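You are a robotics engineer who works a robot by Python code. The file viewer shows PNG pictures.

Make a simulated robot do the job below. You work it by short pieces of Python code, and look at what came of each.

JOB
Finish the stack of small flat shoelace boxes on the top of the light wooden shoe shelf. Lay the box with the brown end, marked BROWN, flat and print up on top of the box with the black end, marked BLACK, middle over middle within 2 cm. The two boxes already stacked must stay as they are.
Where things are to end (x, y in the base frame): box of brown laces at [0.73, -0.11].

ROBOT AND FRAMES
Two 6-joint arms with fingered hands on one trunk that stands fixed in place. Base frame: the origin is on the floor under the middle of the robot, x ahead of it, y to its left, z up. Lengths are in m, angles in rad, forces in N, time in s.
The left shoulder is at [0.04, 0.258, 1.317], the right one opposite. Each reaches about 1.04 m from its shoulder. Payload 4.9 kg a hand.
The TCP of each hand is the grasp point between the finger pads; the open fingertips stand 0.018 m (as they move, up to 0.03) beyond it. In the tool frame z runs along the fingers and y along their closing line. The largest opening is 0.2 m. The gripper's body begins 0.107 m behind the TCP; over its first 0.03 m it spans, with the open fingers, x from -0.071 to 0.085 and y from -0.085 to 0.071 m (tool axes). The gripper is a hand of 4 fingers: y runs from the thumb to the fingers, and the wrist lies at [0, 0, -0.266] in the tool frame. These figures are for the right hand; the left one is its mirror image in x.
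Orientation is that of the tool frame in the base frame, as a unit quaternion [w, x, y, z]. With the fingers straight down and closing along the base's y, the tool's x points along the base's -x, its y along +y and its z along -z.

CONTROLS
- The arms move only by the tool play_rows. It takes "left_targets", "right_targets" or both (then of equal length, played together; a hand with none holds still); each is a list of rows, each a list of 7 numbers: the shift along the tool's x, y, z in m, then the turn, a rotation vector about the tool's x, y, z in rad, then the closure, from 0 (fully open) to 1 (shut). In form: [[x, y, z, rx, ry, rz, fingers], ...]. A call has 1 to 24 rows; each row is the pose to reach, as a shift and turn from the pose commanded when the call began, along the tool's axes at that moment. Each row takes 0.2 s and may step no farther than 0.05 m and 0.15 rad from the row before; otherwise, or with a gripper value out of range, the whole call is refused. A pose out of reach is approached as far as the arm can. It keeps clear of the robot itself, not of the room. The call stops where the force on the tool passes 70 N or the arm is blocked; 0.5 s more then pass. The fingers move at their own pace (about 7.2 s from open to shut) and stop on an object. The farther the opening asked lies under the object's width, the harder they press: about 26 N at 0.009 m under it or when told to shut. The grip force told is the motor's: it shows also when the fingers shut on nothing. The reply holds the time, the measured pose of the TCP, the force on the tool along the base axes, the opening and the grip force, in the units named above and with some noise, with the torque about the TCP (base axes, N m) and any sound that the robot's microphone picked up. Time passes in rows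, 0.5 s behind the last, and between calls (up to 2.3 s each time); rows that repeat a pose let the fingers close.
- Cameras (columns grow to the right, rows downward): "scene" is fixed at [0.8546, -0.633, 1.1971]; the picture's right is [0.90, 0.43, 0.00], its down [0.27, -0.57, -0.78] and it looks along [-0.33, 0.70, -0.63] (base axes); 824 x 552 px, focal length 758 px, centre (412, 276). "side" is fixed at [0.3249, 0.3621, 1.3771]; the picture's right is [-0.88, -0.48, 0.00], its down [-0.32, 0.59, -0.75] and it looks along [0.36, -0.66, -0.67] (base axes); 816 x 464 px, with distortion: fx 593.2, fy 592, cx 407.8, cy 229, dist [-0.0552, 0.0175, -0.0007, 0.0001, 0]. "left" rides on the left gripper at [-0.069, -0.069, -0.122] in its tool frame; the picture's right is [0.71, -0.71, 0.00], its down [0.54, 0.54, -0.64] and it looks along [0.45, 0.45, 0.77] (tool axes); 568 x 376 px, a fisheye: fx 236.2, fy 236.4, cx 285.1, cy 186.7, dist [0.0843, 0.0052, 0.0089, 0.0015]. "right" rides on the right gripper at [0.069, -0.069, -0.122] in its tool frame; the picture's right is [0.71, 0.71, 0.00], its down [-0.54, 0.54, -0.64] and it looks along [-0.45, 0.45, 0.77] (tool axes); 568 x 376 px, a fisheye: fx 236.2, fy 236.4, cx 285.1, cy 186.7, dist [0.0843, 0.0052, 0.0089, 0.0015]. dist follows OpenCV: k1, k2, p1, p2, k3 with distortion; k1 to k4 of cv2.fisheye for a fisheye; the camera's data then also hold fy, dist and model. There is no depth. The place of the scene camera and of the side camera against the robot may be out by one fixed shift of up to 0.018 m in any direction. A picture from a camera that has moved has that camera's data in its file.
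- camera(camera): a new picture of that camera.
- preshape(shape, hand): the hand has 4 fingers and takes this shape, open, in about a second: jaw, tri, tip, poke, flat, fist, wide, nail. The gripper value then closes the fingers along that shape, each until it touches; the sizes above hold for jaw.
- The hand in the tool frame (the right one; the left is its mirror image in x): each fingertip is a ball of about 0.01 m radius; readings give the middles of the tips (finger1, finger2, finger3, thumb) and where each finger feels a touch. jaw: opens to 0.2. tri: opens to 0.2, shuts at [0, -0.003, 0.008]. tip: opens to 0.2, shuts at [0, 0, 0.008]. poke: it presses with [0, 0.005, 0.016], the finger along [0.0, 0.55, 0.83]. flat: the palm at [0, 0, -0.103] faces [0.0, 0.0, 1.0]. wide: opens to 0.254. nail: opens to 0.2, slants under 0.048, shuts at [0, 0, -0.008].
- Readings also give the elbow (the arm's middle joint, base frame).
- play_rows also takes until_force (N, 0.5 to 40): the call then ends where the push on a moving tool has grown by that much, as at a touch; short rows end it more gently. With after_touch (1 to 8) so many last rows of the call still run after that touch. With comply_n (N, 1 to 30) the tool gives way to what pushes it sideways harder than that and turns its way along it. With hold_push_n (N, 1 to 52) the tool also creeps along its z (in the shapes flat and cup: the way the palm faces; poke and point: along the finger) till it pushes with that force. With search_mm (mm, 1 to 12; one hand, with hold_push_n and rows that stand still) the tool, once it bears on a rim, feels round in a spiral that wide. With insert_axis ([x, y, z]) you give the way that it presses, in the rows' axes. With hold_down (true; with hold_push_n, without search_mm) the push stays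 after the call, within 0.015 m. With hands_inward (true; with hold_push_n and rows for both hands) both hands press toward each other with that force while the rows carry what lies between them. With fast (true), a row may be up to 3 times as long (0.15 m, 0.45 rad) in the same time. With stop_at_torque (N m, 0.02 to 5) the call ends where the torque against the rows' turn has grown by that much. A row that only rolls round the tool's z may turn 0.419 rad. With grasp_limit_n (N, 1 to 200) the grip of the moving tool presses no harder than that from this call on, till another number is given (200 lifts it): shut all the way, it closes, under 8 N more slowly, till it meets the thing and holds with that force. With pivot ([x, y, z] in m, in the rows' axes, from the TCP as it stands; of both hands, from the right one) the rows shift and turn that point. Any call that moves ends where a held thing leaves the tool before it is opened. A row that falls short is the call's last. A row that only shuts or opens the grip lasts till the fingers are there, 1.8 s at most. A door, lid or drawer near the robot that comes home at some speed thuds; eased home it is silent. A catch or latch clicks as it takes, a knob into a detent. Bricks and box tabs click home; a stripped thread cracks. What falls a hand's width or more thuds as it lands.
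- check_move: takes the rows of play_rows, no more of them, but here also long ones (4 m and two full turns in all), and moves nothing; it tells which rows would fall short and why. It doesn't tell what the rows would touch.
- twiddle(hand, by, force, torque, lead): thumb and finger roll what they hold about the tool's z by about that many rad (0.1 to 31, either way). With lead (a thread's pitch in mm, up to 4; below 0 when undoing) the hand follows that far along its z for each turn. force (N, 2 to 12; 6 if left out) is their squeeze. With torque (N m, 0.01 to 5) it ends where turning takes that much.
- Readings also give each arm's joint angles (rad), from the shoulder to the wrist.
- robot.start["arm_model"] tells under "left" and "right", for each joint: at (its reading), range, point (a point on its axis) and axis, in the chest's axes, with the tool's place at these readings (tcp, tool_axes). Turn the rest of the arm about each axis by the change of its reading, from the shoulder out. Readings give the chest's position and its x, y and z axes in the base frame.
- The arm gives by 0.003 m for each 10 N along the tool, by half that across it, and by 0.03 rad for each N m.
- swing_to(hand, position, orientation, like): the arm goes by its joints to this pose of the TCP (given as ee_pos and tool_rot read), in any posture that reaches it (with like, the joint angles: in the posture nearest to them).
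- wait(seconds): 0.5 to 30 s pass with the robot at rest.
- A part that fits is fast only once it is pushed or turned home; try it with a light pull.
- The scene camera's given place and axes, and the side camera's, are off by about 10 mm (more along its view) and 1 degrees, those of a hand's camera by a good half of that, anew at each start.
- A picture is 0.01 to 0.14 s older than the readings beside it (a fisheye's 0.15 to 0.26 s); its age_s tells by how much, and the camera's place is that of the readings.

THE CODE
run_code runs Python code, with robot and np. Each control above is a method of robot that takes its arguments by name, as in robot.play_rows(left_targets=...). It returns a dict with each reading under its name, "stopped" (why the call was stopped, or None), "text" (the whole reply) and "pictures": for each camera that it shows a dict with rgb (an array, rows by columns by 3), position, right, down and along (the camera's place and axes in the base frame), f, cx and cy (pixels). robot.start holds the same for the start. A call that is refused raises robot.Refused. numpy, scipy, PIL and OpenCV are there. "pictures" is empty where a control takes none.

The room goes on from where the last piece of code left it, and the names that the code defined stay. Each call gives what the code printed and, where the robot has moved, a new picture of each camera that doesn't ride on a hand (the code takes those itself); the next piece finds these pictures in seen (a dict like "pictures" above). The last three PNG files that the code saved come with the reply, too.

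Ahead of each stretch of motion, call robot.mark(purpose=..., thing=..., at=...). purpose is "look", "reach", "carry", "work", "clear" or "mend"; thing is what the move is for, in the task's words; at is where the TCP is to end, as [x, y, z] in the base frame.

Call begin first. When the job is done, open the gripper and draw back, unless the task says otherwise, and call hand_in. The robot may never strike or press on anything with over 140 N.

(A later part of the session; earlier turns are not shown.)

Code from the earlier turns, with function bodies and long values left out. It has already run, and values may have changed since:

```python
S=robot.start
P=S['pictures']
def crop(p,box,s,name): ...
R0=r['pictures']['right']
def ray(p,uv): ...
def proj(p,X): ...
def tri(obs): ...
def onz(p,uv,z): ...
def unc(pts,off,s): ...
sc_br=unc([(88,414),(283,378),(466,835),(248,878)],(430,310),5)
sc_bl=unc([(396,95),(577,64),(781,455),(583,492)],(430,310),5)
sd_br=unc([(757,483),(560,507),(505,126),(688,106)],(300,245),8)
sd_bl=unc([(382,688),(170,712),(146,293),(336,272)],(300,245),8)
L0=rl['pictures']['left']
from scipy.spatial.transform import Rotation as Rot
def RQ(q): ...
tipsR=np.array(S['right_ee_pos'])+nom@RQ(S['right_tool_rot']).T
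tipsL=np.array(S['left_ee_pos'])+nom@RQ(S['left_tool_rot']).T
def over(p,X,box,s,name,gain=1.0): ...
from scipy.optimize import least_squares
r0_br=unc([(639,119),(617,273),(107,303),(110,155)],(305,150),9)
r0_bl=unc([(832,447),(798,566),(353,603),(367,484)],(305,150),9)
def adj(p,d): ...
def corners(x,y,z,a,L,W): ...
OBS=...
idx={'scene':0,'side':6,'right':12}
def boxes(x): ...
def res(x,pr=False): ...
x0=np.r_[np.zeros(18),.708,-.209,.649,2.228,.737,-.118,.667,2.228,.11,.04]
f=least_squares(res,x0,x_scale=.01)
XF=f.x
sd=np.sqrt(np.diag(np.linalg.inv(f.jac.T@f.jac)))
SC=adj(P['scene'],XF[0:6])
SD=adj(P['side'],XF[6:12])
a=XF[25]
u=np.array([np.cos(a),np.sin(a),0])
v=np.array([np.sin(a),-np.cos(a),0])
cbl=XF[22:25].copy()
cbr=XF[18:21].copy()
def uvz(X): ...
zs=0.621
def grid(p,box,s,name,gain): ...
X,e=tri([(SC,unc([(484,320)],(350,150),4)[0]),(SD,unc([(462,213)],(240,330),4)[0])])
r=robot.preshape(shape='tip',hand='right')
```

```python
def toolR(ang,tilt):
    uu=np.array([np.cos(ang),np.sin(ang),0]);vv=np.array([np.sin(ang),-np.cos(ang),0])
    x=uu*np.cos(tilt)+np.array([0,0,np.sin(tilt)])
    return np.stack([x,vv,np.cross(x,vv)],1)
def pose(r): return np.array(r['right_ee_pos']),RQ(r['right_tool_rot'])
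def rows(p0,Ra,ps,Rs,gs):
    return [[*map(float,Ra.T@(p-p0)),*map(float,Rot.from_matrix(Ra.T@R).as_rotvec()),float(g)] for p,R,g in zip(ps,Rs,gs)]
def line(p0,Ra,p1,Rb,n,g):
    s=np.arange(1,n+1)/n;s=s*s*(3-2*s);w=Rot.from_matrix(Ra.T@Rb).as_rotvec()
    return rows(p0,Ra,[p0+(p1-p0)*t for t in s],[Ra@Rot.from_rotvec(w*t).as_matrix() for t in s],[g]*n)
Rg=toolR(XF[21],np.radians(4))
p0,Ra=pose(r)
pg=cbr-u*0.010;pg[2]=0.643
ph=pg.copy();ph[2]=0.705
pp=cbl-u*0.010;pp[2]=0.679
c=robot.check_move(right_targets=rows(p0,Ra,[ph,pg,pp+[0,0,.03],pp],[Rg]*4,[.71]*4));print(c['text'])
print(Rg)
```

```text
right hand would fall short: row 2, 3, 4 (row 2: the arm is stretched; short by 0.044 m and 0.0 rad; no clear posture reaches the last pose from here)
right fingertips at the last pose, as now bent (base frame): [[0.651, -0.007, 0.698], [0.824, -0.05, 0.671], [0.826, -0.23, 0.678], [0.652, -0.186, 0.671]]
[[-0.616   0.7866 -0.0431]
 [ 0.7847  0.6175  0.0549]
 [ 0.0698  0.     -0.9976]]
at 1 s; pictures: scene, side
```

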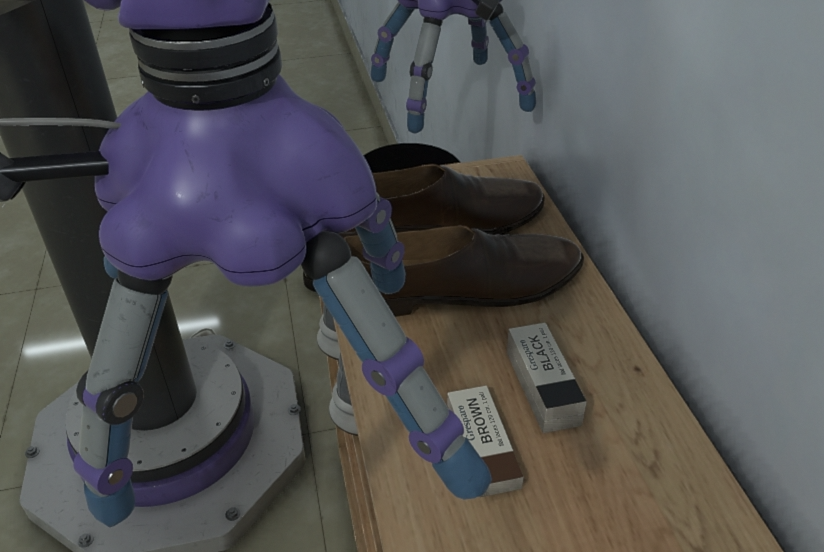

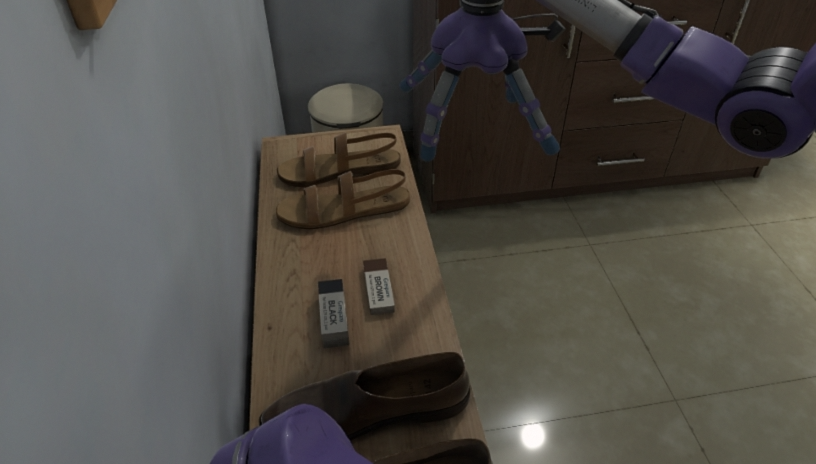

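```python
over(SC,None,(300,0,440,160),6,'a.png',1.6)
over(SD,None,(230,0,350,170),6,'b.png',2.2)
over(L0,None,(160,60,320,376),3,'c.png',2.2)
def leanR(ang,th,yaw=0,tilt=0):
    uu=np.array([np.cos(ang),np.sin(ang),0])
    return Rot.from_rotvec(-uu*np.radians(th)).as_matrix()@toolR(ang,np.radians(tilt))@Rot.from_rotvec([0,0,-np.radians(yaw)]).as_matrix()
print(leanR(a,12,90), leanR(a,12,90)[:,2]@v)
for yaw in (0,45,90):
  for th in (6,9,12,15,18):
    R=leanR(a,th,yaw);out=[]
    for c0,z in((cbr,0.633),(cbl,0.668)):
        p=np.r_[c0[:2],z]-R[:,2]*0.008
        t=robot.check_move(right_targets=rows(p0,Ra,[p],[R],[.5]))['text'].split('\n')[0]
        out.append((round(np.linalg.norm(p-R[:,2]*.266-[.04,-.258,1.317]),3),t[:110]))
    print(yaw,th,out)
```

```text
[[-0.77   -0.6168  0.1637]
 [-0.6033  0.7872  0.1282]
 [-0.2079  0.     -0.9781]] 0.20791169081775931
0 6 [(np.float64(0.763), 'every row is in reach'), (np.float64(0.78), 'right hand would fall short: row 1 (row 1: the arm is stretched; short by 0.01 m and 0.017 rad; no clear postu')]
0 9 [(np.float64(0.754), 'every row is in reach'), (np.float64(0.769), 'every row is in reach')]
0 12 [(np.float64(0.746), 'every row is in reach'), (np.float64(0.76), 'every row is in reach')]
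0 15 [(np.float64(0.739), 'right hand would fall short: row 1 (row 1: joint 4 at its end (1 is at the shoulder); short by 0.023 m and 0.0'), (np.float64(0.751), 'every row is in reach')]
0 18 [(np.float64(0.732), 'right hand would fall short: row 1 (row 1: joint 4 at its end (1 is at the shoulder); short by 0.066 m and 0.1'), (np.float64(0.743), 'every row is in reach')]
45 6 [(np.float64(0.763), 'every row is in reach'), (np.float64(0.78), 'right hand would fall short: row 1 (row 1: the arm is stretched; short by 0.009 m and 0.0 rad; no clear postur')]
45 9 [(np.float64(0.754), 'every row is in reach'), (np.float64(0.769), 'every row is in reach')]
45 12 [(np.float64(0.746), 'every row is in reach'), (np.float64(0.76), 'every row is in reach')]
45 15 [(np.float64(0.739), 'right hand would fall short: row 1 (row 1: joint 4 at its end (1 is at the shoulder); short by 0.022 m and 0.0'), (np.float64(0.751), 'every row is in reach')]
45 18 [(np.float64(0.732), 'right hand would fall short: row 1 (row 1: joint 4 at its end (1 is at the shoulder); short by 0.055 m and 0.0'), (np.float64(0.743), 'every row is in reach')]
90 6 [(np.float64(0.763), 'every row is in reach'), (np.float64(0.78), 'right hand would fall short: row 1 (row 1: the arm is stretched; short by 0.009 m and 0.017 rad; no clear post')]
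90 9 [(np.float64(0.754), 'every row is in reach'), (np.float64(0.769), 'every row is in reach')]
90 12 [(np.float64(0.746), 'every row is in reach'), (np.float64(0.76), 'every row is in reach')]
90 15 [(np.float64(0.739), 'right hand would fall short: row 1 (row 1: joint 4 at its end (1 is at the shoulder); short by 0.021 m and 0.0'), (np.float64(0.751), 'every row is in reach')]
90 18 [(np.float64(0.732), 'right hand would fall short: row 1 (row 1: joint 4 at its end (1 is at the shoulder); short by 0.044 m and 0.1'), (np.float64(0.743), 'every row is in reach')]
at 1 s; pictures: scene, side, a.png, b.png, c.png
```

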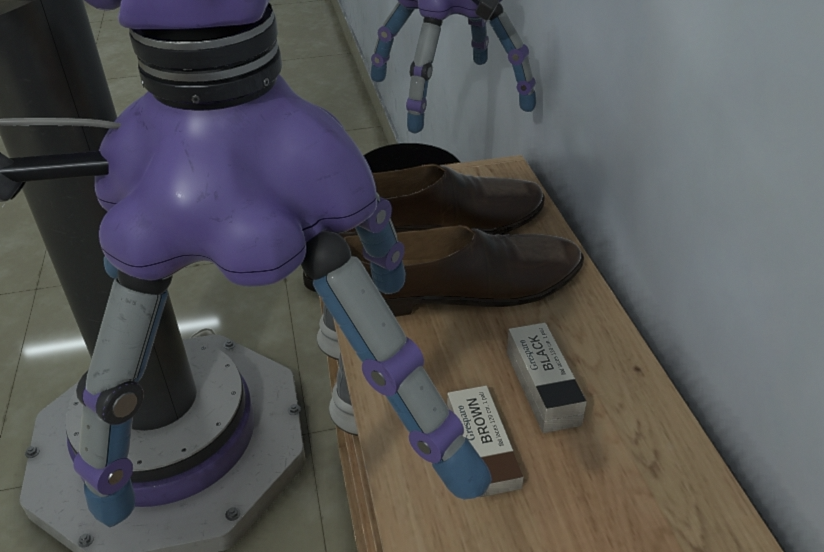

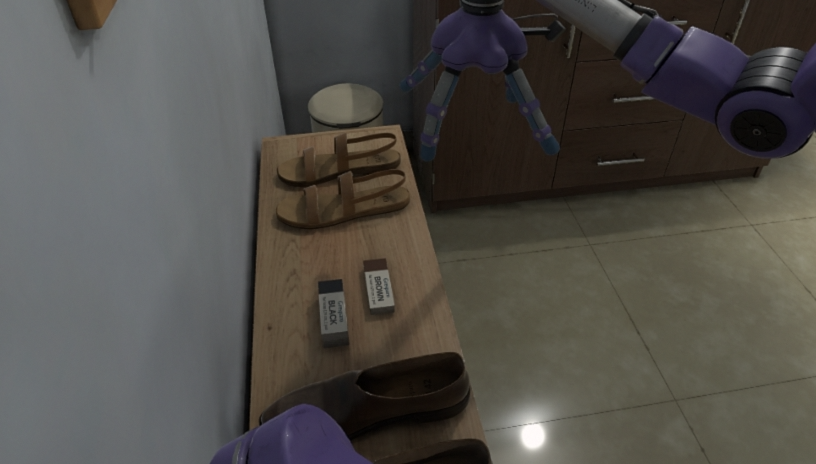

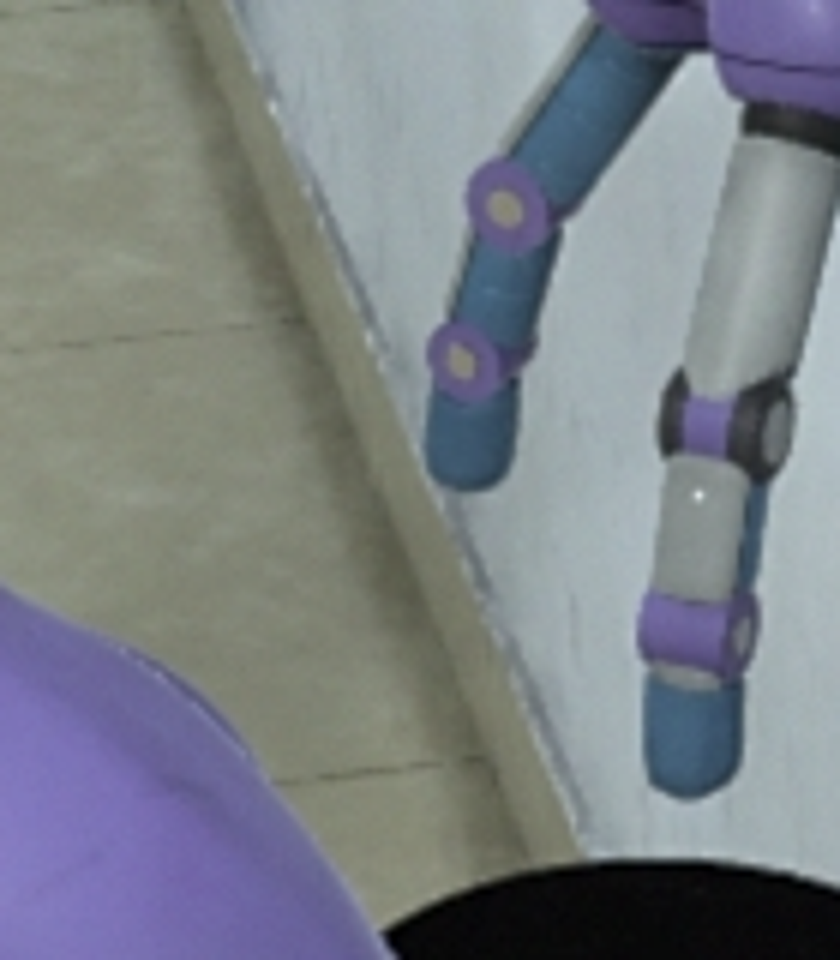

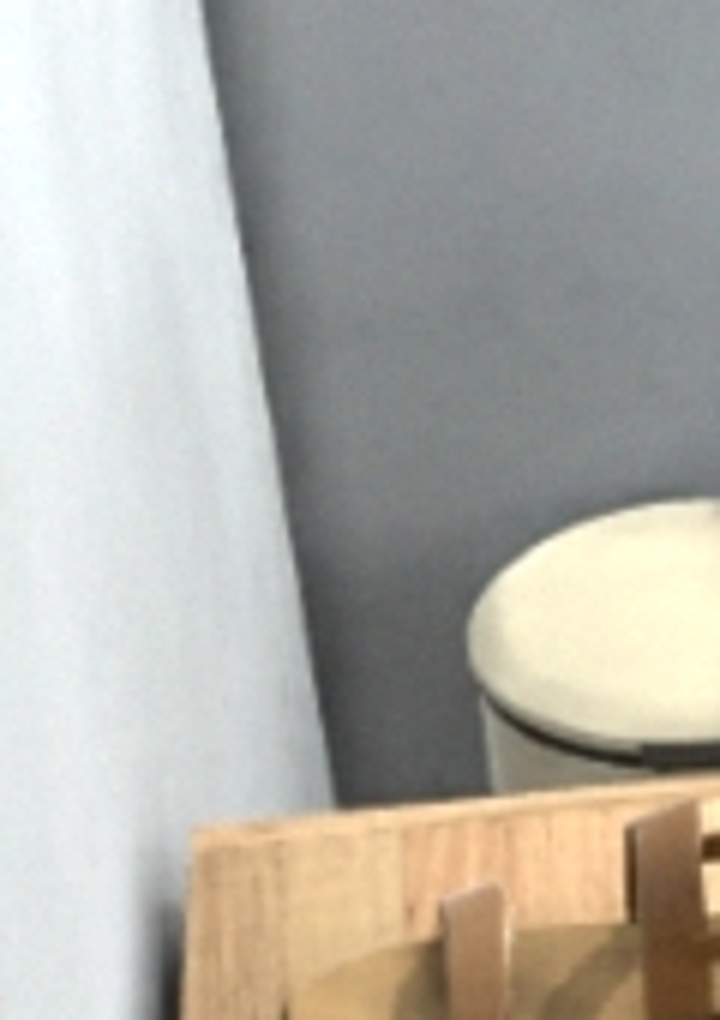

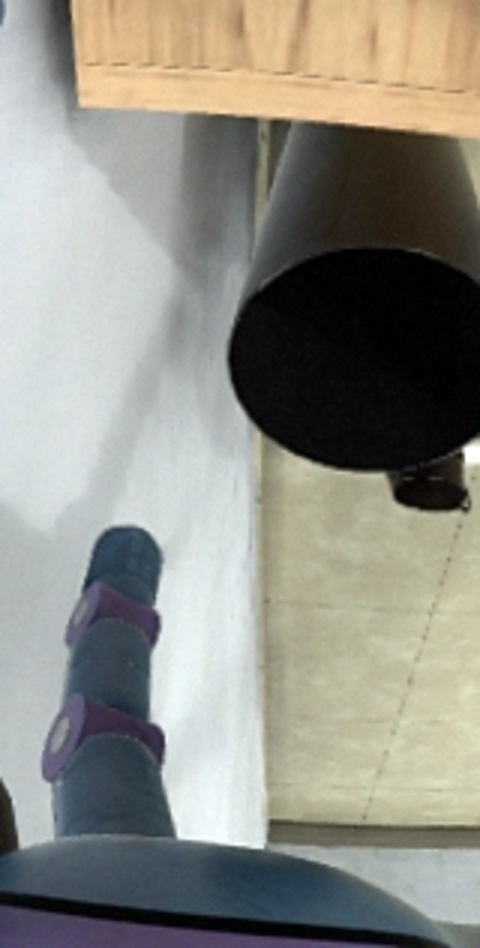

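```python
print('skirting foot scene',uvz(onz(SC,unc([(305,318),(492,760),(528,850),(190,20)],(300,0),6),0)))
print('skirting foot left',uvz(onz(L0,unc([(269,130),(267,200),(264,480),(266,600)],(160,60),3),0)))
print('shelf corner left cam',uvz(onz(L0,unc([(79,105)],(160,60),3),zs)), uvz(L0['position']))
AM=S['arm_model']['right']
def fk(q):
    T=np.eye(4)
    for i in range(7):
        ax=np.array(AM['axis'][i]);pt=np.array(AM['point'][i])
        if not ax.any(): continue
        R=Rot.from_rotvec(ax/np.linalg.norm(ax)*(q[i]-AM['at'][i])).as_matrix()
        M=np.eye(4);M[:3,:3]=R;M[:3,3]=pt-R@pt;T=T@M
    return T[:3,:3]@AM['tcp']+T[:3,3]+[0,0,1.3162],T[:3,:3]@np.array(AM['tool_axes']).T
def ik(p,R,q0):
    def e(q):
        pp_,RR=fk(q);return np.r_[pp_-p,.3*Rot.from_matrix(R.T@RR).as_rotvec(),q[2]]
    s=least_squares(e,q0);return s.x,s.cost
q0=np.array(AM['at'])
for th in (8,10,11,12,13):
    R=leanR(a,th,90)
    for c0,z in((cbr,0.70),(cbr,0.633),(cbl,0.69),(cbl,0.668)):
        q,c=ik(np.r_[c0[:2],z]-R[:,2]*0.008,R,q0);print(th,z,np.round(q,2),round(c,7))
```

```text
skirting foot scene [[2.3324 0.1284 0.    ]
 [1.7199 0.1357 0.    ]
 [1.6183 0.1359 0.    ]
 [2.8908 0.1297 0.    ]]
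skirting foot left [[ 0.6766  0.1313  0.    ]
 [ 0.7752  0.1298  0.    ]
 [ 1.3277  0.1222 -0.    ]
 [ 1.7318  0.1152  0.    ]]
shelf corner left cam [[0.4386 0.1308 0.621 ]] [[0.3525 0.034  0.863 ]]
8 0.7 [ 0.61 -0.05 -0.    0.9   2.68  1.67  0.42] 0.0
8 0.633 [ 0.69 -0.05  0.    0.59  2.8   1.38  0.53] 0.0
8 0.69 [ 0.81 -0.17  0.    0.52  2.68  1.44  0.62] 0.0
8 0.668 [ 0.91 -0.16 -0.    0.28  2.76  1.26  0.69] 0.0
10 0.7 [ 0.58 -0.04  0.    0.94  2.71  1.65  0.42] 0.0
10 0.633 [ 0.65 -0.04  0.    0.65  2.83  1.38  0.51] 0.0
10 0.69 [ 0.76 -0.17 -0.    0.61  2.7   1.45  0.6 ] 0.0
10 0.668 [ 0.81 -0.16  0.    0.45  2.75  1.32  0.65] 0.0
11 0.7 [ 0.56 -0.04 -0.    0.96  2.73  1.64  0.42] 0.0
11 0.633 [ 0.63 -0.04 -0.    0.68  2.85  1.37  0.51] 0.0
11 0.69 [ 0.73 -0.16 -0.    0.64  2.71  1.45  0.6 ] 0.0
11 0.668 [ 0.78 -0.16  0.    0.51  2.76  1.33  0.64] 0.0
12 0.7 [ 0.55 -0.04 -0.    0.98  2.75  1.63  0.42] 0.0
12 0.633 [ 0.61 -0.03 -0.    0.71  2.86  1.37  0.5 ] 0.0
12 0.69 [ 0.71 -0.16 -0.    0.68  2.72  1.44  0.59] 0.0
12 0.668 [ 0.75 -0.16  0.    0.55  2.76  1.34  0.63] 0.0
13 0.7 [ 0.54 -0.03  0.    1.    2.77  1.62  0.42] 0.0
13 0.633 [ 0.6  -0.03 -0.    0.73  2.88  1.36  0.5 ] 0.0
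13 0.69 [ 0.69 -0.16  0.    0.71  2.73  1.44  0.58] 0.0
13 0.668 [ 0.73 -0.15 -0.    0.59  2.77  1.34  0.62] 0.0
at 1 s; pictures: none, as the robot has not moved
```

```python
Rg=leanR(XF[21],7.5)
OFF=0.004
mid=np.r_[cbr[:2],zs+0.0148]-u*OFF
pg=mid-Rg[:,2]*0.008
ph=pg+[0,0,0.05]
rw=line(p0,Ra,ph,Rg,22,0.71)
print(robot.check_move(right_targets=rw)['text'])
robot.mark(purpose='reach',thing='box of brown laces',at=[float(t) for t in pg])
r=robot.play_rows(right_targets=rw)
def show(r):
    print('stopped',r['stopped']);print('\n'.join(l for l in r['text'].split('\n') if not l.startswith(('left','chest'))))
show(r);print(ph, r['pictures'].keys())
r1=robot.camera(camera='right');R1=r1['pictures']['right']
B=boxes(XF)
over(adj(R1,XF[12:18]),np.vstack([B['br'],B['bl']]),(100,0,468,300),3,'a.png',1.3)
```

```text
every row is in reach
right fingertips at the last pose, as now bent (base frame): [[0.617, -0.094, 0.703], [0.791, -0.137, 0.7], [0.792, -0.317, 0.703], [0.621, -0.272, 0.672]]
stopped None
t: 5.6
right_ee_pos: [0.7055, -0.2049, 0.6946]
right_tool_rot: [0.028, 0.436, 0.898, 0.057]
right_force: [0.5, -0.3, 0.1]
right_torque: [-0.02, 0.0, 0.04]
right_finger_gap: 0.0581
right_gripper_force: 0.0
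right_shape: tip
right_fingertips: [[0.1456, 0.0007, -0.0126], [0.0005, 0.038, 0.0077], [-0.1463, -0.0007, -0.013], [-0.0004, -0.0391, 0.0089]]
right_joint angles: [0.634, -0.049, 0.0, 0.822, 2.695, 1.616, 2.016]
right_elbow: [0.2871, -0.2428, 1.0336]
right joints allow a turn about the tool's z of: [0.873, -4.887]
[ 0.7057 -0.2045  0.6937] dict_keys([])
at 6 s; pictures: scene, side, a.png
```

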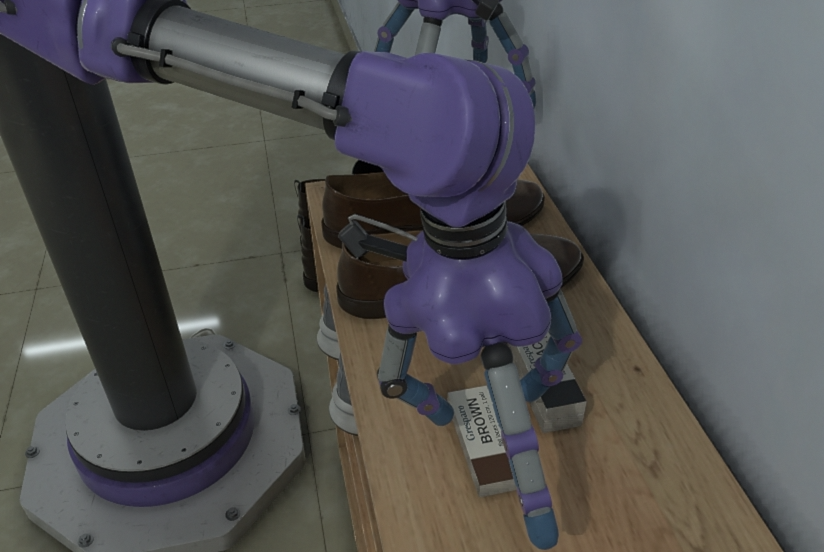

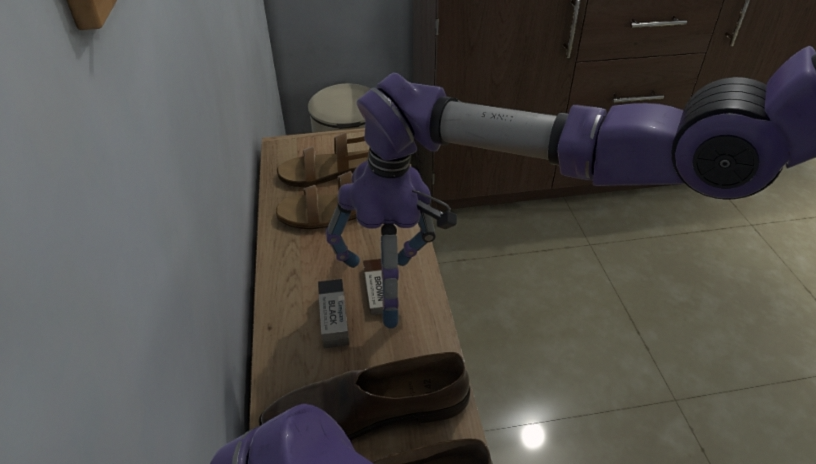

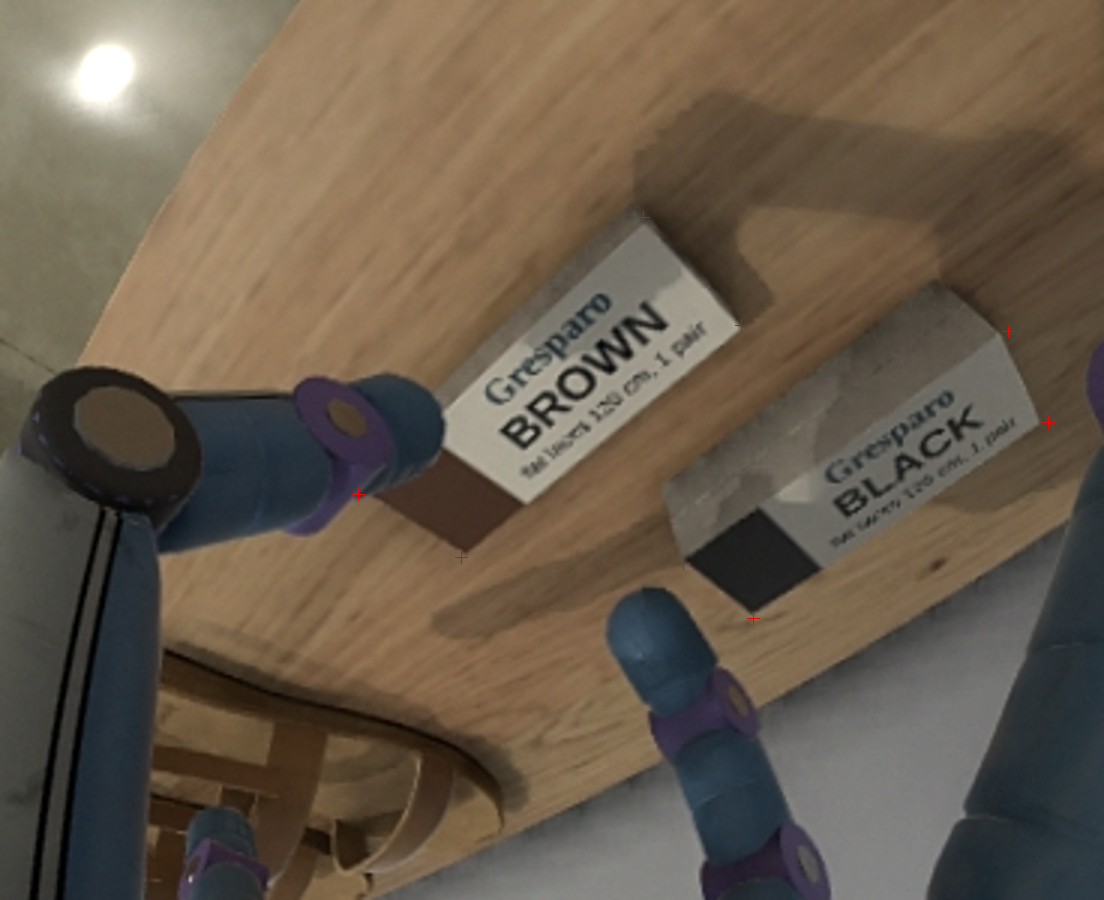

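```python
S1=seen['scene'];D1=seen['side']
p1,Rb=pose(r)
tl=np.array([[.146,0,-.0128],[0,.039,.008],[-.146,0,-.0128],[0,-.039,.008]])
tips1=p1+tl@Rb.T
over(adj(S1,XF[0:6]),tips1,(370,280,610,552),4,'a.png',1.6)
over(adj(D1,XF[6:12]),tips1,(310,195,450,350),7,'b.png',2)
over(adj(R1,XF[12:18]),tips1,(200,55,460,235),5,'c.png',1.4)
```

```text
at 6 s; pictures: a.png, b.png, c.png
```

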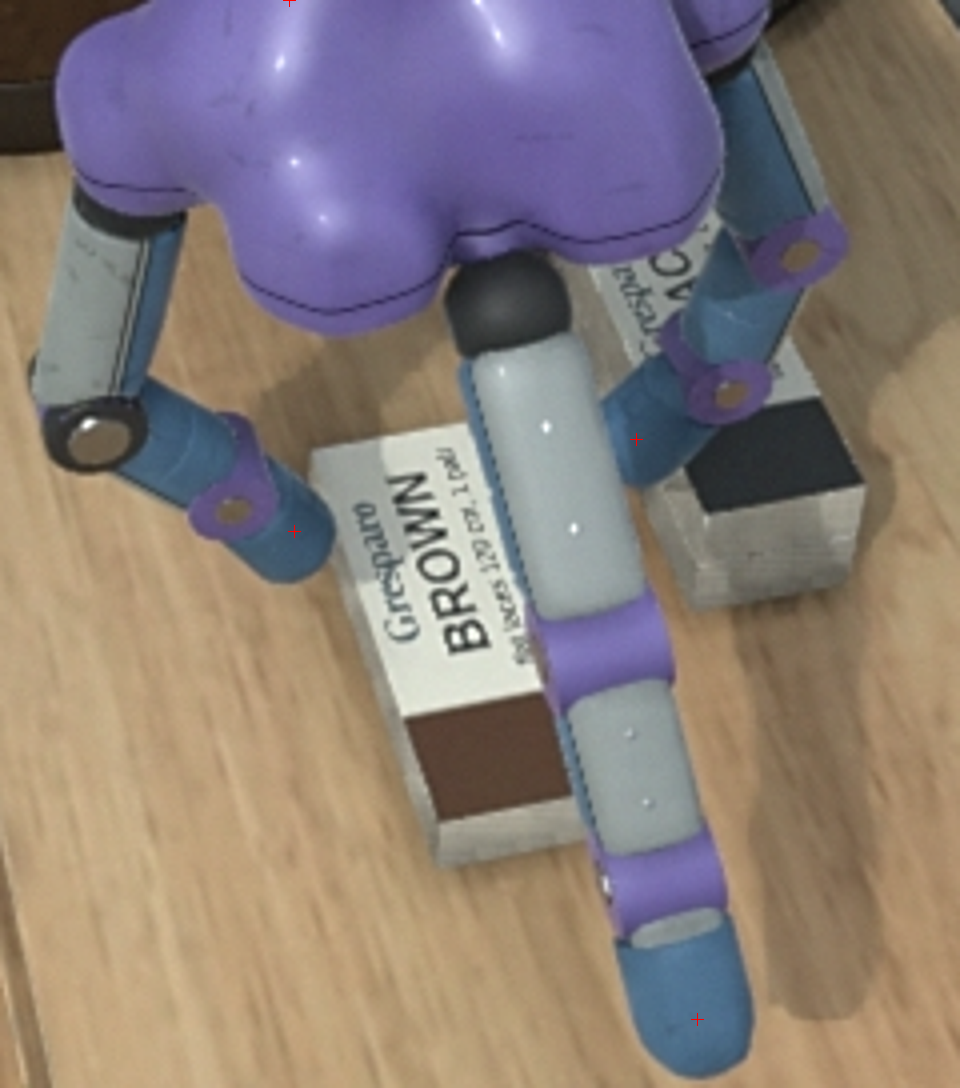

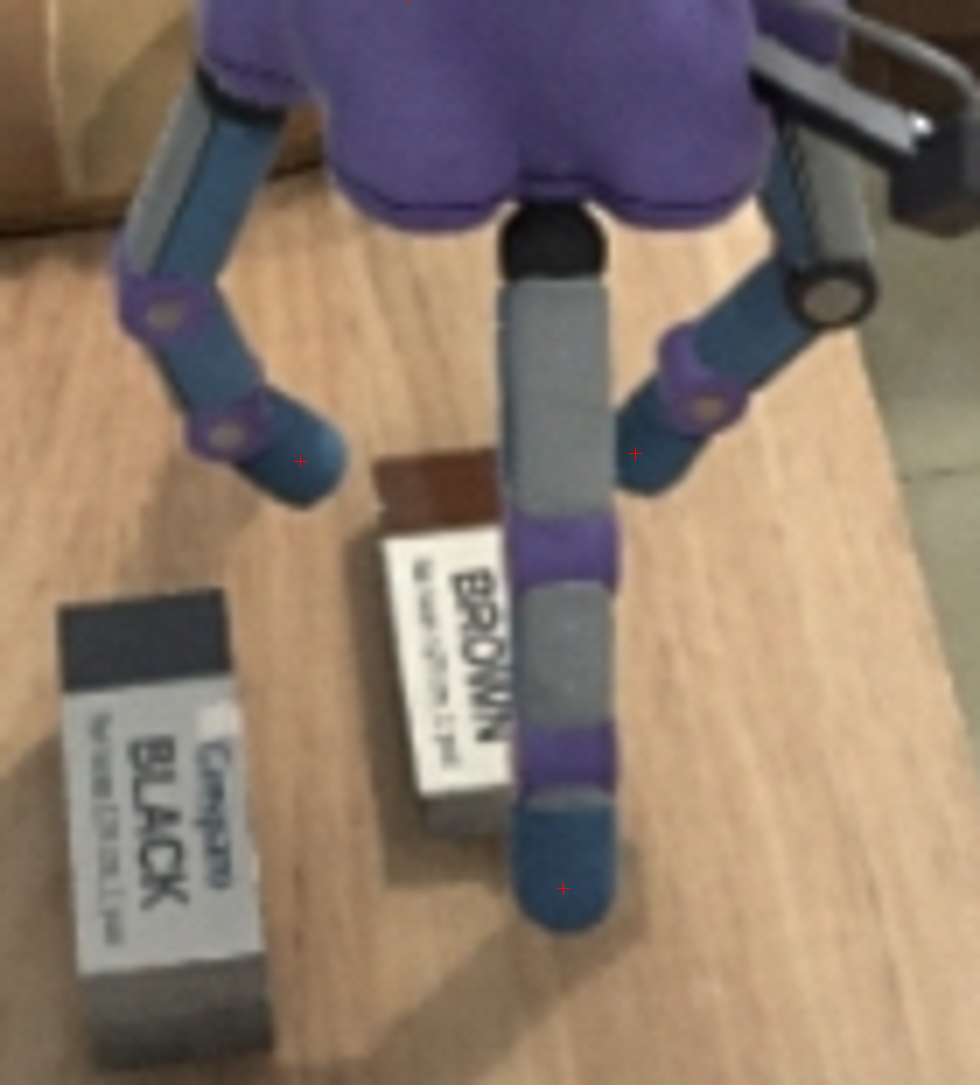

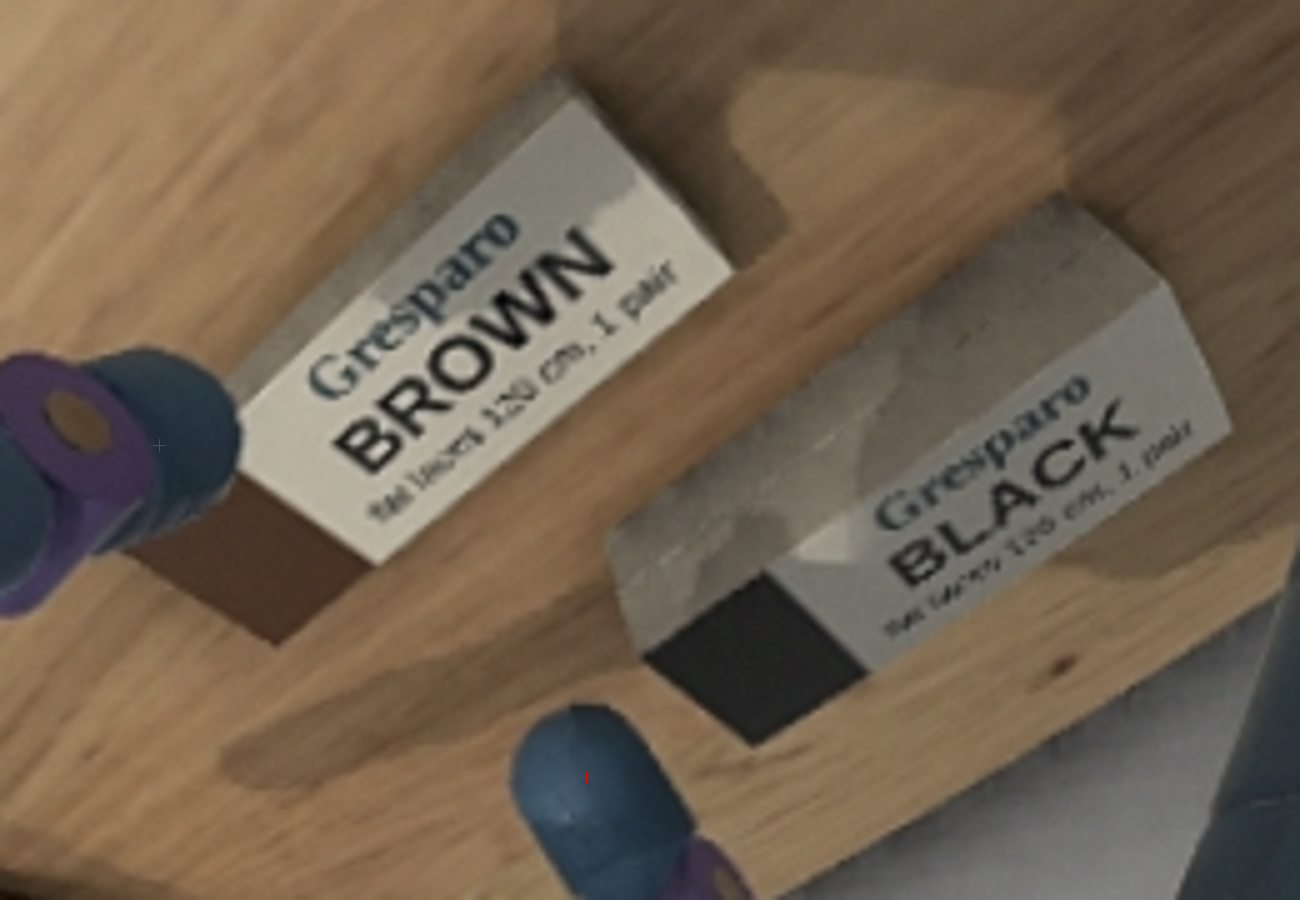

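```python
def boxes(x):
    B={'br':corners(*x[18:22],*x[26:28]),'bl':corners(*x[22:26],*x[26:28])}
    B['br3']=B['br'][:3]
    lo=lambda X:np.c_[X[:,:2],np.full(len(X),x[28])]
    B['lo_r']=lo(np.vstack([B['br'][:1],B['bl'][[0,3]]]))
    B['lo_s']=lo(np.vstack([B['br'][[2,3]],B['bl'][[2,3]]]))
    return B
o=(200,55)
OBS+=[('right',R1,'br3',unc([(575,95),(735,272),(277,646)],o,5),.4),
('right',R1,'bl',unc([(1166,279),(1232,431),(754,747),(641,658)],o,5),.4),
('right',R1,'lo_r',unc([(553,66),(1060,190),(603,530)],o,5),.8),
('scene',P['scene'],'lo_s',unc([(462,890),(250,936),(762,580),(572,617)],(430,310),5),.8),
('right',R1,tips1[[1,3]],unc([(586,778),(152,438)],o,5),1.5),
('scene',S1,tips1[[1,2,3]],unc([(638,440),(694,1018),(290,535)],(370,280),4),1.2),
('side',D1,tips1[[0,1,3]],unc([(563,884),(303,461),(643,453)],(310,195),7),1.)]
f=least_squares(res,np.r_[XF[:28],zs],x_scale=.01);XF=f.x;res(XF,True)
sd=np.sqrt(np.diag(np.linalg.inv(f.jac.T@f.jac)))
print(XF[18:],np.degrees(XF[[21,25]]));print(sd[18:])
a=XF[25];u=np.array([np.cos(a),np.sin(a),0]);v=np.array([np.sin(a),-np.cos(a),0])
cbl=XF[22:25].copy();cbr=XF[18:21].copy();zs=XF[28]
print('brown',uvz(cbr),'tips',uvz(tips1))
k1,_=tri([(adj(S1,XF[:6]),unc([(728,393)],(370,280),4)[0]),(adj(D1,XF[6:12]),unc([(226,434)],(310,195),7)[0])])
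def onplane(p,uv,X0,n):
    d=ray(p,uv);return p['position']+d*(((X0-p['position'])@n)/(d@n))[:,None]
print('knuckles',uvz(onplane(adj(S1,XF[:6]),unc([(728,393),(773,388),(800,256),(850,245)],(370,280),4),p1-Rb[:,0]*.012,Rb[:,0])))
print(uvz(onplane(adj(D1,XF[6:12]),unc([(226,434),(186,432),(163,313)],(310,195),7),p1+Rb[:,0]*.012,Rb[:,0])))
```

```text
scene [-1.1  1.  -1.6 -1.1 -0.7 -0.1]
scene [ 0.   0.  -0.6  0.1 -0.8 -0.2 -0.2 -1.4]
side [-0.  -0.2  0.7 -0.2  0.4 -0.3 -0.3  0.2]
right [-2.4  1.8 -0.8 -1.9  0.4 -2.5  2.7  1.1]
scene [ 0.5  0.1  0.4  0.3  0.1 -0.4  0.4 -0.3]
scene [0.1 0.3 0.2 0.4 0.6 0.1 0.  0.3]
side [-0.4  0.   0.1  0.   0.2  0.2 -0.3  0.1]
side [-0.2 -0.1  0.3  0.2  0.   0.2  0.1 -0.1]
right [-0.7  0.7 -1.   0.1  1.1  0.3  0.6  0.1]
right [-0.5 -0.3 -0.6 -0.1 -0.1 -0.3 -0.2 -0.5]
right [-0.1  0.1 -0.2 -0.3 -0.   0.2]
right [ 0.2  0.3  0.5 -0.4  0.2  0.4 -0.3 -0.1]
right [ 0.2 -1.1  0.2 -0.5  0.   1. ]
scene [-0.6  0.4 -0.8 -0.2 -0.4 -0.3 -1.4 -0.1]
right [-1.  -1.2  2.2  1.2]
scene [-0.8 -0.6  0.3  0.1  0.5 -1.1]
side [ 0.3  0.   0.2 -0.4 -0.8 -0.6]
[ 0.7046 -0.1997  0.6378  2.2362  0.7331 -0.109   0.6558  2.2374  0.1085
  0.0392  0.6207] [128.123  128.1936]
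[0.0004 0.0004 0.0006 0.0031 0.0004 0.0005 0.0006 0.0037 0.0004 0.0002
 0.0008]
brown [[-0.0536 -0.0785  0.6378]] tips [[ 0.0878 -0.0826  0.7072]
 [-0.0582 -0.0413  0.6916]
 [-0.2042 -0.0826  0.7074]
 [-0.0583 -0.1187  0.6817]]
knuckles [[-0.0702 -0.0267  0.7147]
 [-0.0702 -0.0165  0.7137]
 [-0.0702 -0.0152  0.7527]
 [-0.0702 -0.0044  0.7533]]
[[-0.0462 -0.0243  0.7142]
 [-0.0462 -0.0155  0.7163]
 [-0.0462 -0.0139  0.7532]]
at 6 s; pictures: none, as the robot has not moved
```

```python
OFF=0.014
Rg2=leanR(XF[21],7.5)
mid=np.r_[cbr[:2],zs+0.0105+0.0345*np.sin(np.radians(7.5))]-u*OFF
pg=mid-Rg2[:,2]*0.008
s=np.arange(1,9)/8
ps=[np.r_[ph[:2]+(pg-ph)[:2]*np.sin(min(1,t/0.6)*np.pi/2),ph[2]+(pg-ph)[2]*t] for t in s]
rw=rows(ph,Rg,ps,[Rg2]*8,[0.755]*8)
c=robot.check_move(right_targets=rw)['text'];print(c)
for th in (9.5,10,10.5,11):
    R=leanR(a,th);m=mid+np.r_[(cbl-cbr)[:2],cbl[2]-zs];p=m-R[:,2]*.008
    print(th,np.linalg.norm(p-R[:,2]*.266-[.04,-.258,1.317]),robot.check_move(right_targets=rows(ph,Rg,[p],[R],[.8]))['text'][:110])
if c.startswith('every'):
    robot.mark(purpose='reach',thing='box of brown laces',at=[float(t) for t in pg])
    r=robot.play_rows(right_targets=rw,until_force=4);show(r);print(pg)
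    R2=robot.camera(camera='right')['pictures']['right'];B=boxes(XF)
    over(adj(R2,XF[12:18]),np.vstack([B['br'],B['bl']]),(130,0,500,280),3,'a.png',1.4)
    over(adj(robot.camera(camera='scene')['pictures']['scene'],XF[:6]),np.vstack([B['br'],B['bl']]),(380,310,610,540),4,'b.png',1.4)
```

```text
every row is in reach
right fingertips at the last pose, as now bent (base frame): [[0.621, -0.098, 0.657], [0.743, -0.188, 0.641], [0.801, -0.328, 0.657], [0.683, -0.235, 0.631]]
9.5 0.7728651999521795 every row is in reach
right fingertips at the last pose, as now bent (base frame): [[0.649, -0.008, 0.692], [0
10 0.7712602508345657 every row is in reach
right fingertips at the last pose, as now bent (base frame): [[0.648, -0.008, 0.692], [0
10.5 0.7696722056523334 every row is in reach
right fingertips at the last pose, as now bent (base frame): [[0.648, -0.008, 0.692], [0
11 0.768101290560038 every row is in reach
right fingertips at the last pose, as now bent (base frame): [[0.648, -0.008, 0.691], [0
stopped None
t: 8.0
right_ee_pos: [0.7128, -0.214, 0.6447]
right_tool_rot: [0.029, 0.436, 0.898, 0.057]
right_force: [0.8, -1.0, -0.5]
right_torque: [-0.01, 0.04, 0.0]
right_finger_gap: 0.0485
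right_gripper_force: 0.0
right_shape: tip
right_fingertips: [[0.1431, 0.0003, -0.0102], [0.0, 0.0338, 0.0077], [-0.1463, -0.0007, -0.013], [-0.0005, -0.0339, 0.0074]]
right_joint angles: [0.759, -0.035, 0.0, 0.48, 2.819, 1.34, 2.1]
right_elbow: [0.321, -0.2461, 1.0697]
right joints allow a turn about the tool's z of: [0.873, -5.061]
[ 0.7124 -0.2114  0.6436]
at 8 s; pictures: scene, side, a.png, b.png
```

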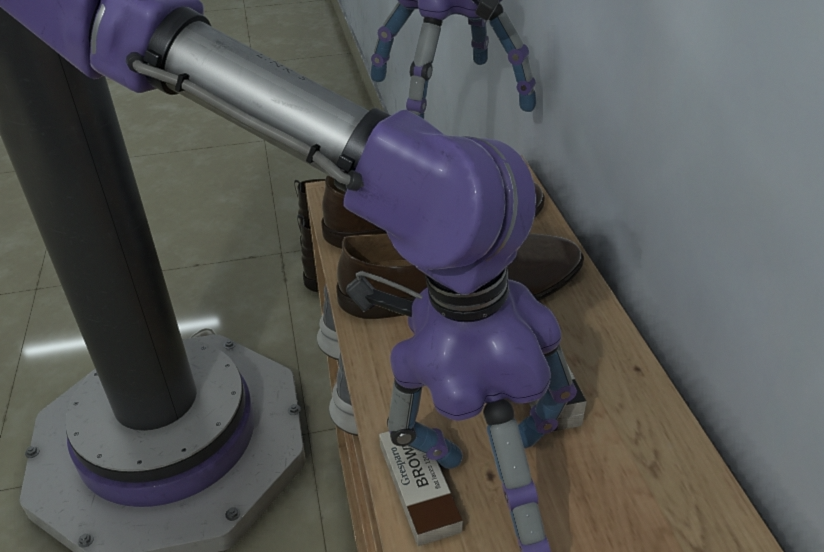

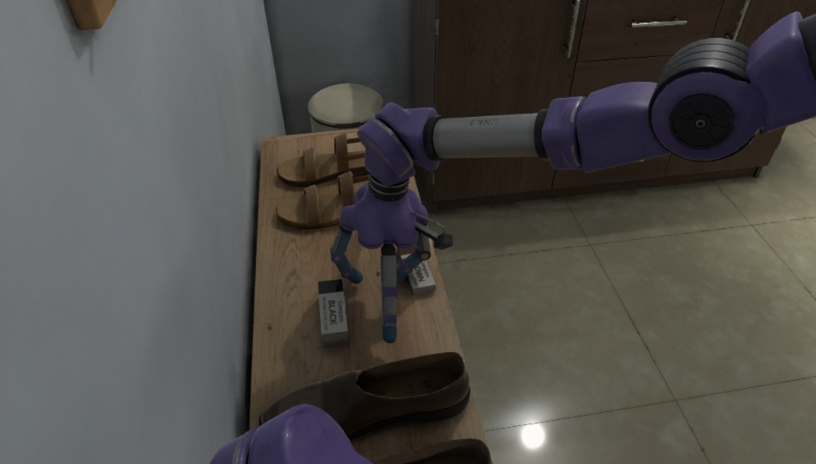

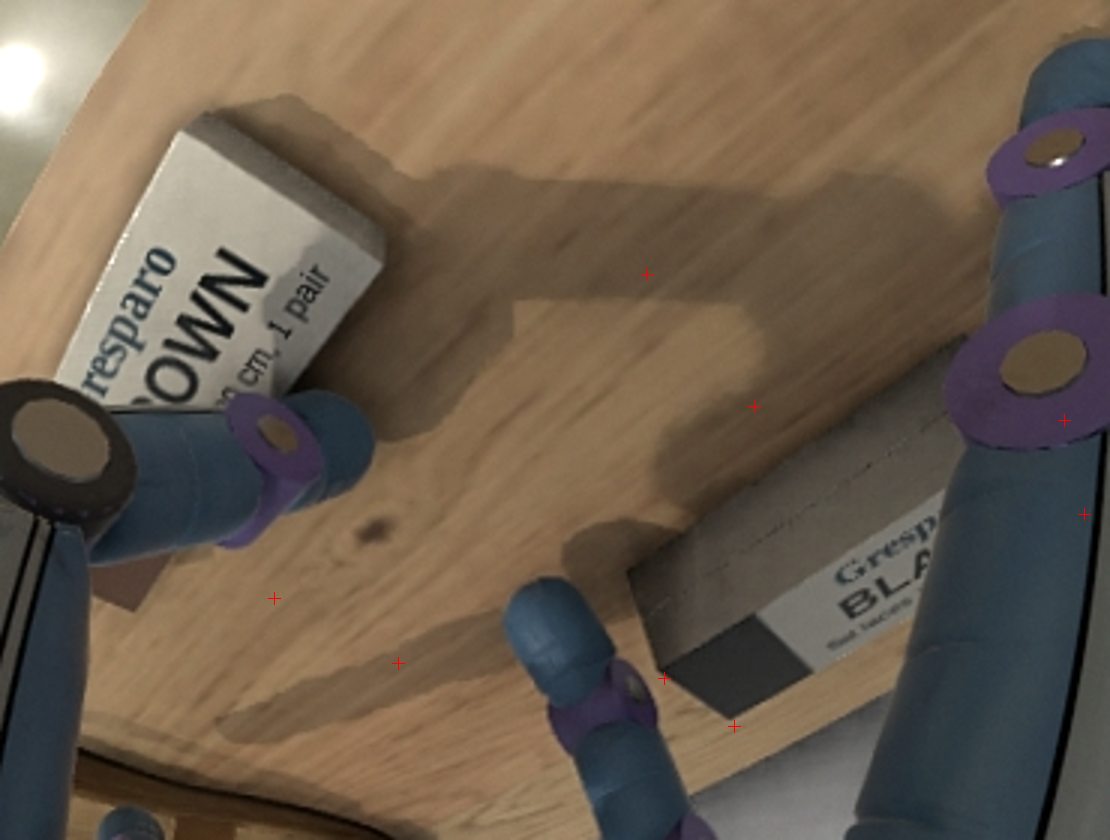

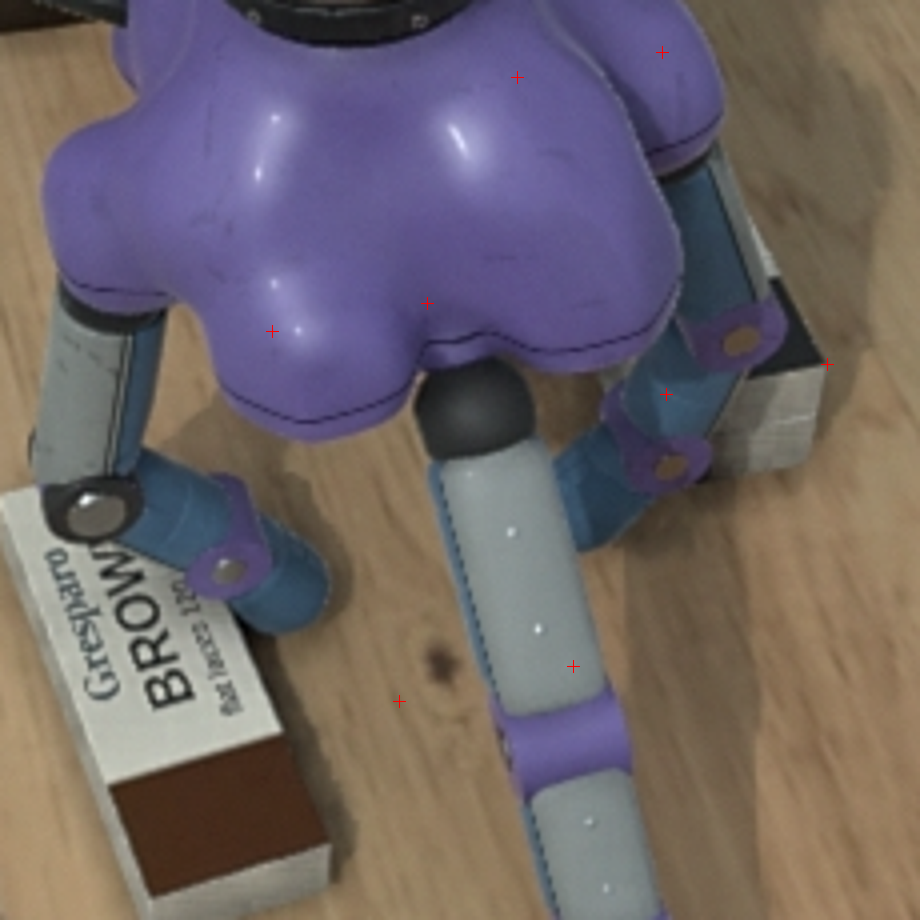

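```python
print(np.array(rw))
R3=robot.camera(camera='right')['pictures']['right'];S3=robot.camera(camera='scene')['pictures']['scene'];D3=robot.camera(camera='side')['pictures']['side']
print(R2['position'],R3['position'],R2['along'],R3['along'])
over(adj(R3,XF[12:18]),B['bl'],(130,20,400,260),4,'a.png',1.4)
over(adj(S3,XF[:6]),B['bl'],(360,380,600,552),5,'b.png',1.4)
over(adj(D3,XF[6:12]),B['bl'],(305,235,455,355),7,'c.png',1.9)
```

```text
[[-0.0031 -0.0005  0.0063  0.     -0.      0.0002  0.755 ]
 [-0.0058 -0.001   0.0125  0.     -0.      0.0002  0.755 ]
 [-0.0079 -0.0016  0.0187  0.     -0.      0.0002  0.755 ]
 [-0.0092 -0.0023  0.025   0.     -0.      0.0002  0.755 ]
 [-0.0095 -0.003   0.0312  0.     -0.      0.0002  0.755 ]
 [-0.0095 -0.0039  0.0374  0.     -0.      0.0002  0.755 ]
 [-0.0095 -0.0047  0.0436  0.     -0.      0.0002  0.755 ]
 [-0.0095 -0.0055  0.0498  0.     -0.      0.0002  0.755 ]]
[ 0.6028 -0.2102  0.7565] [ 0.6028 -0.2102  0.7565] [ 0.7131 -0.0194 -0.7007] [ 0.7131 -0.0194 -0.7007]
at 8 s; pictures: a.png, b.png, c.png
```

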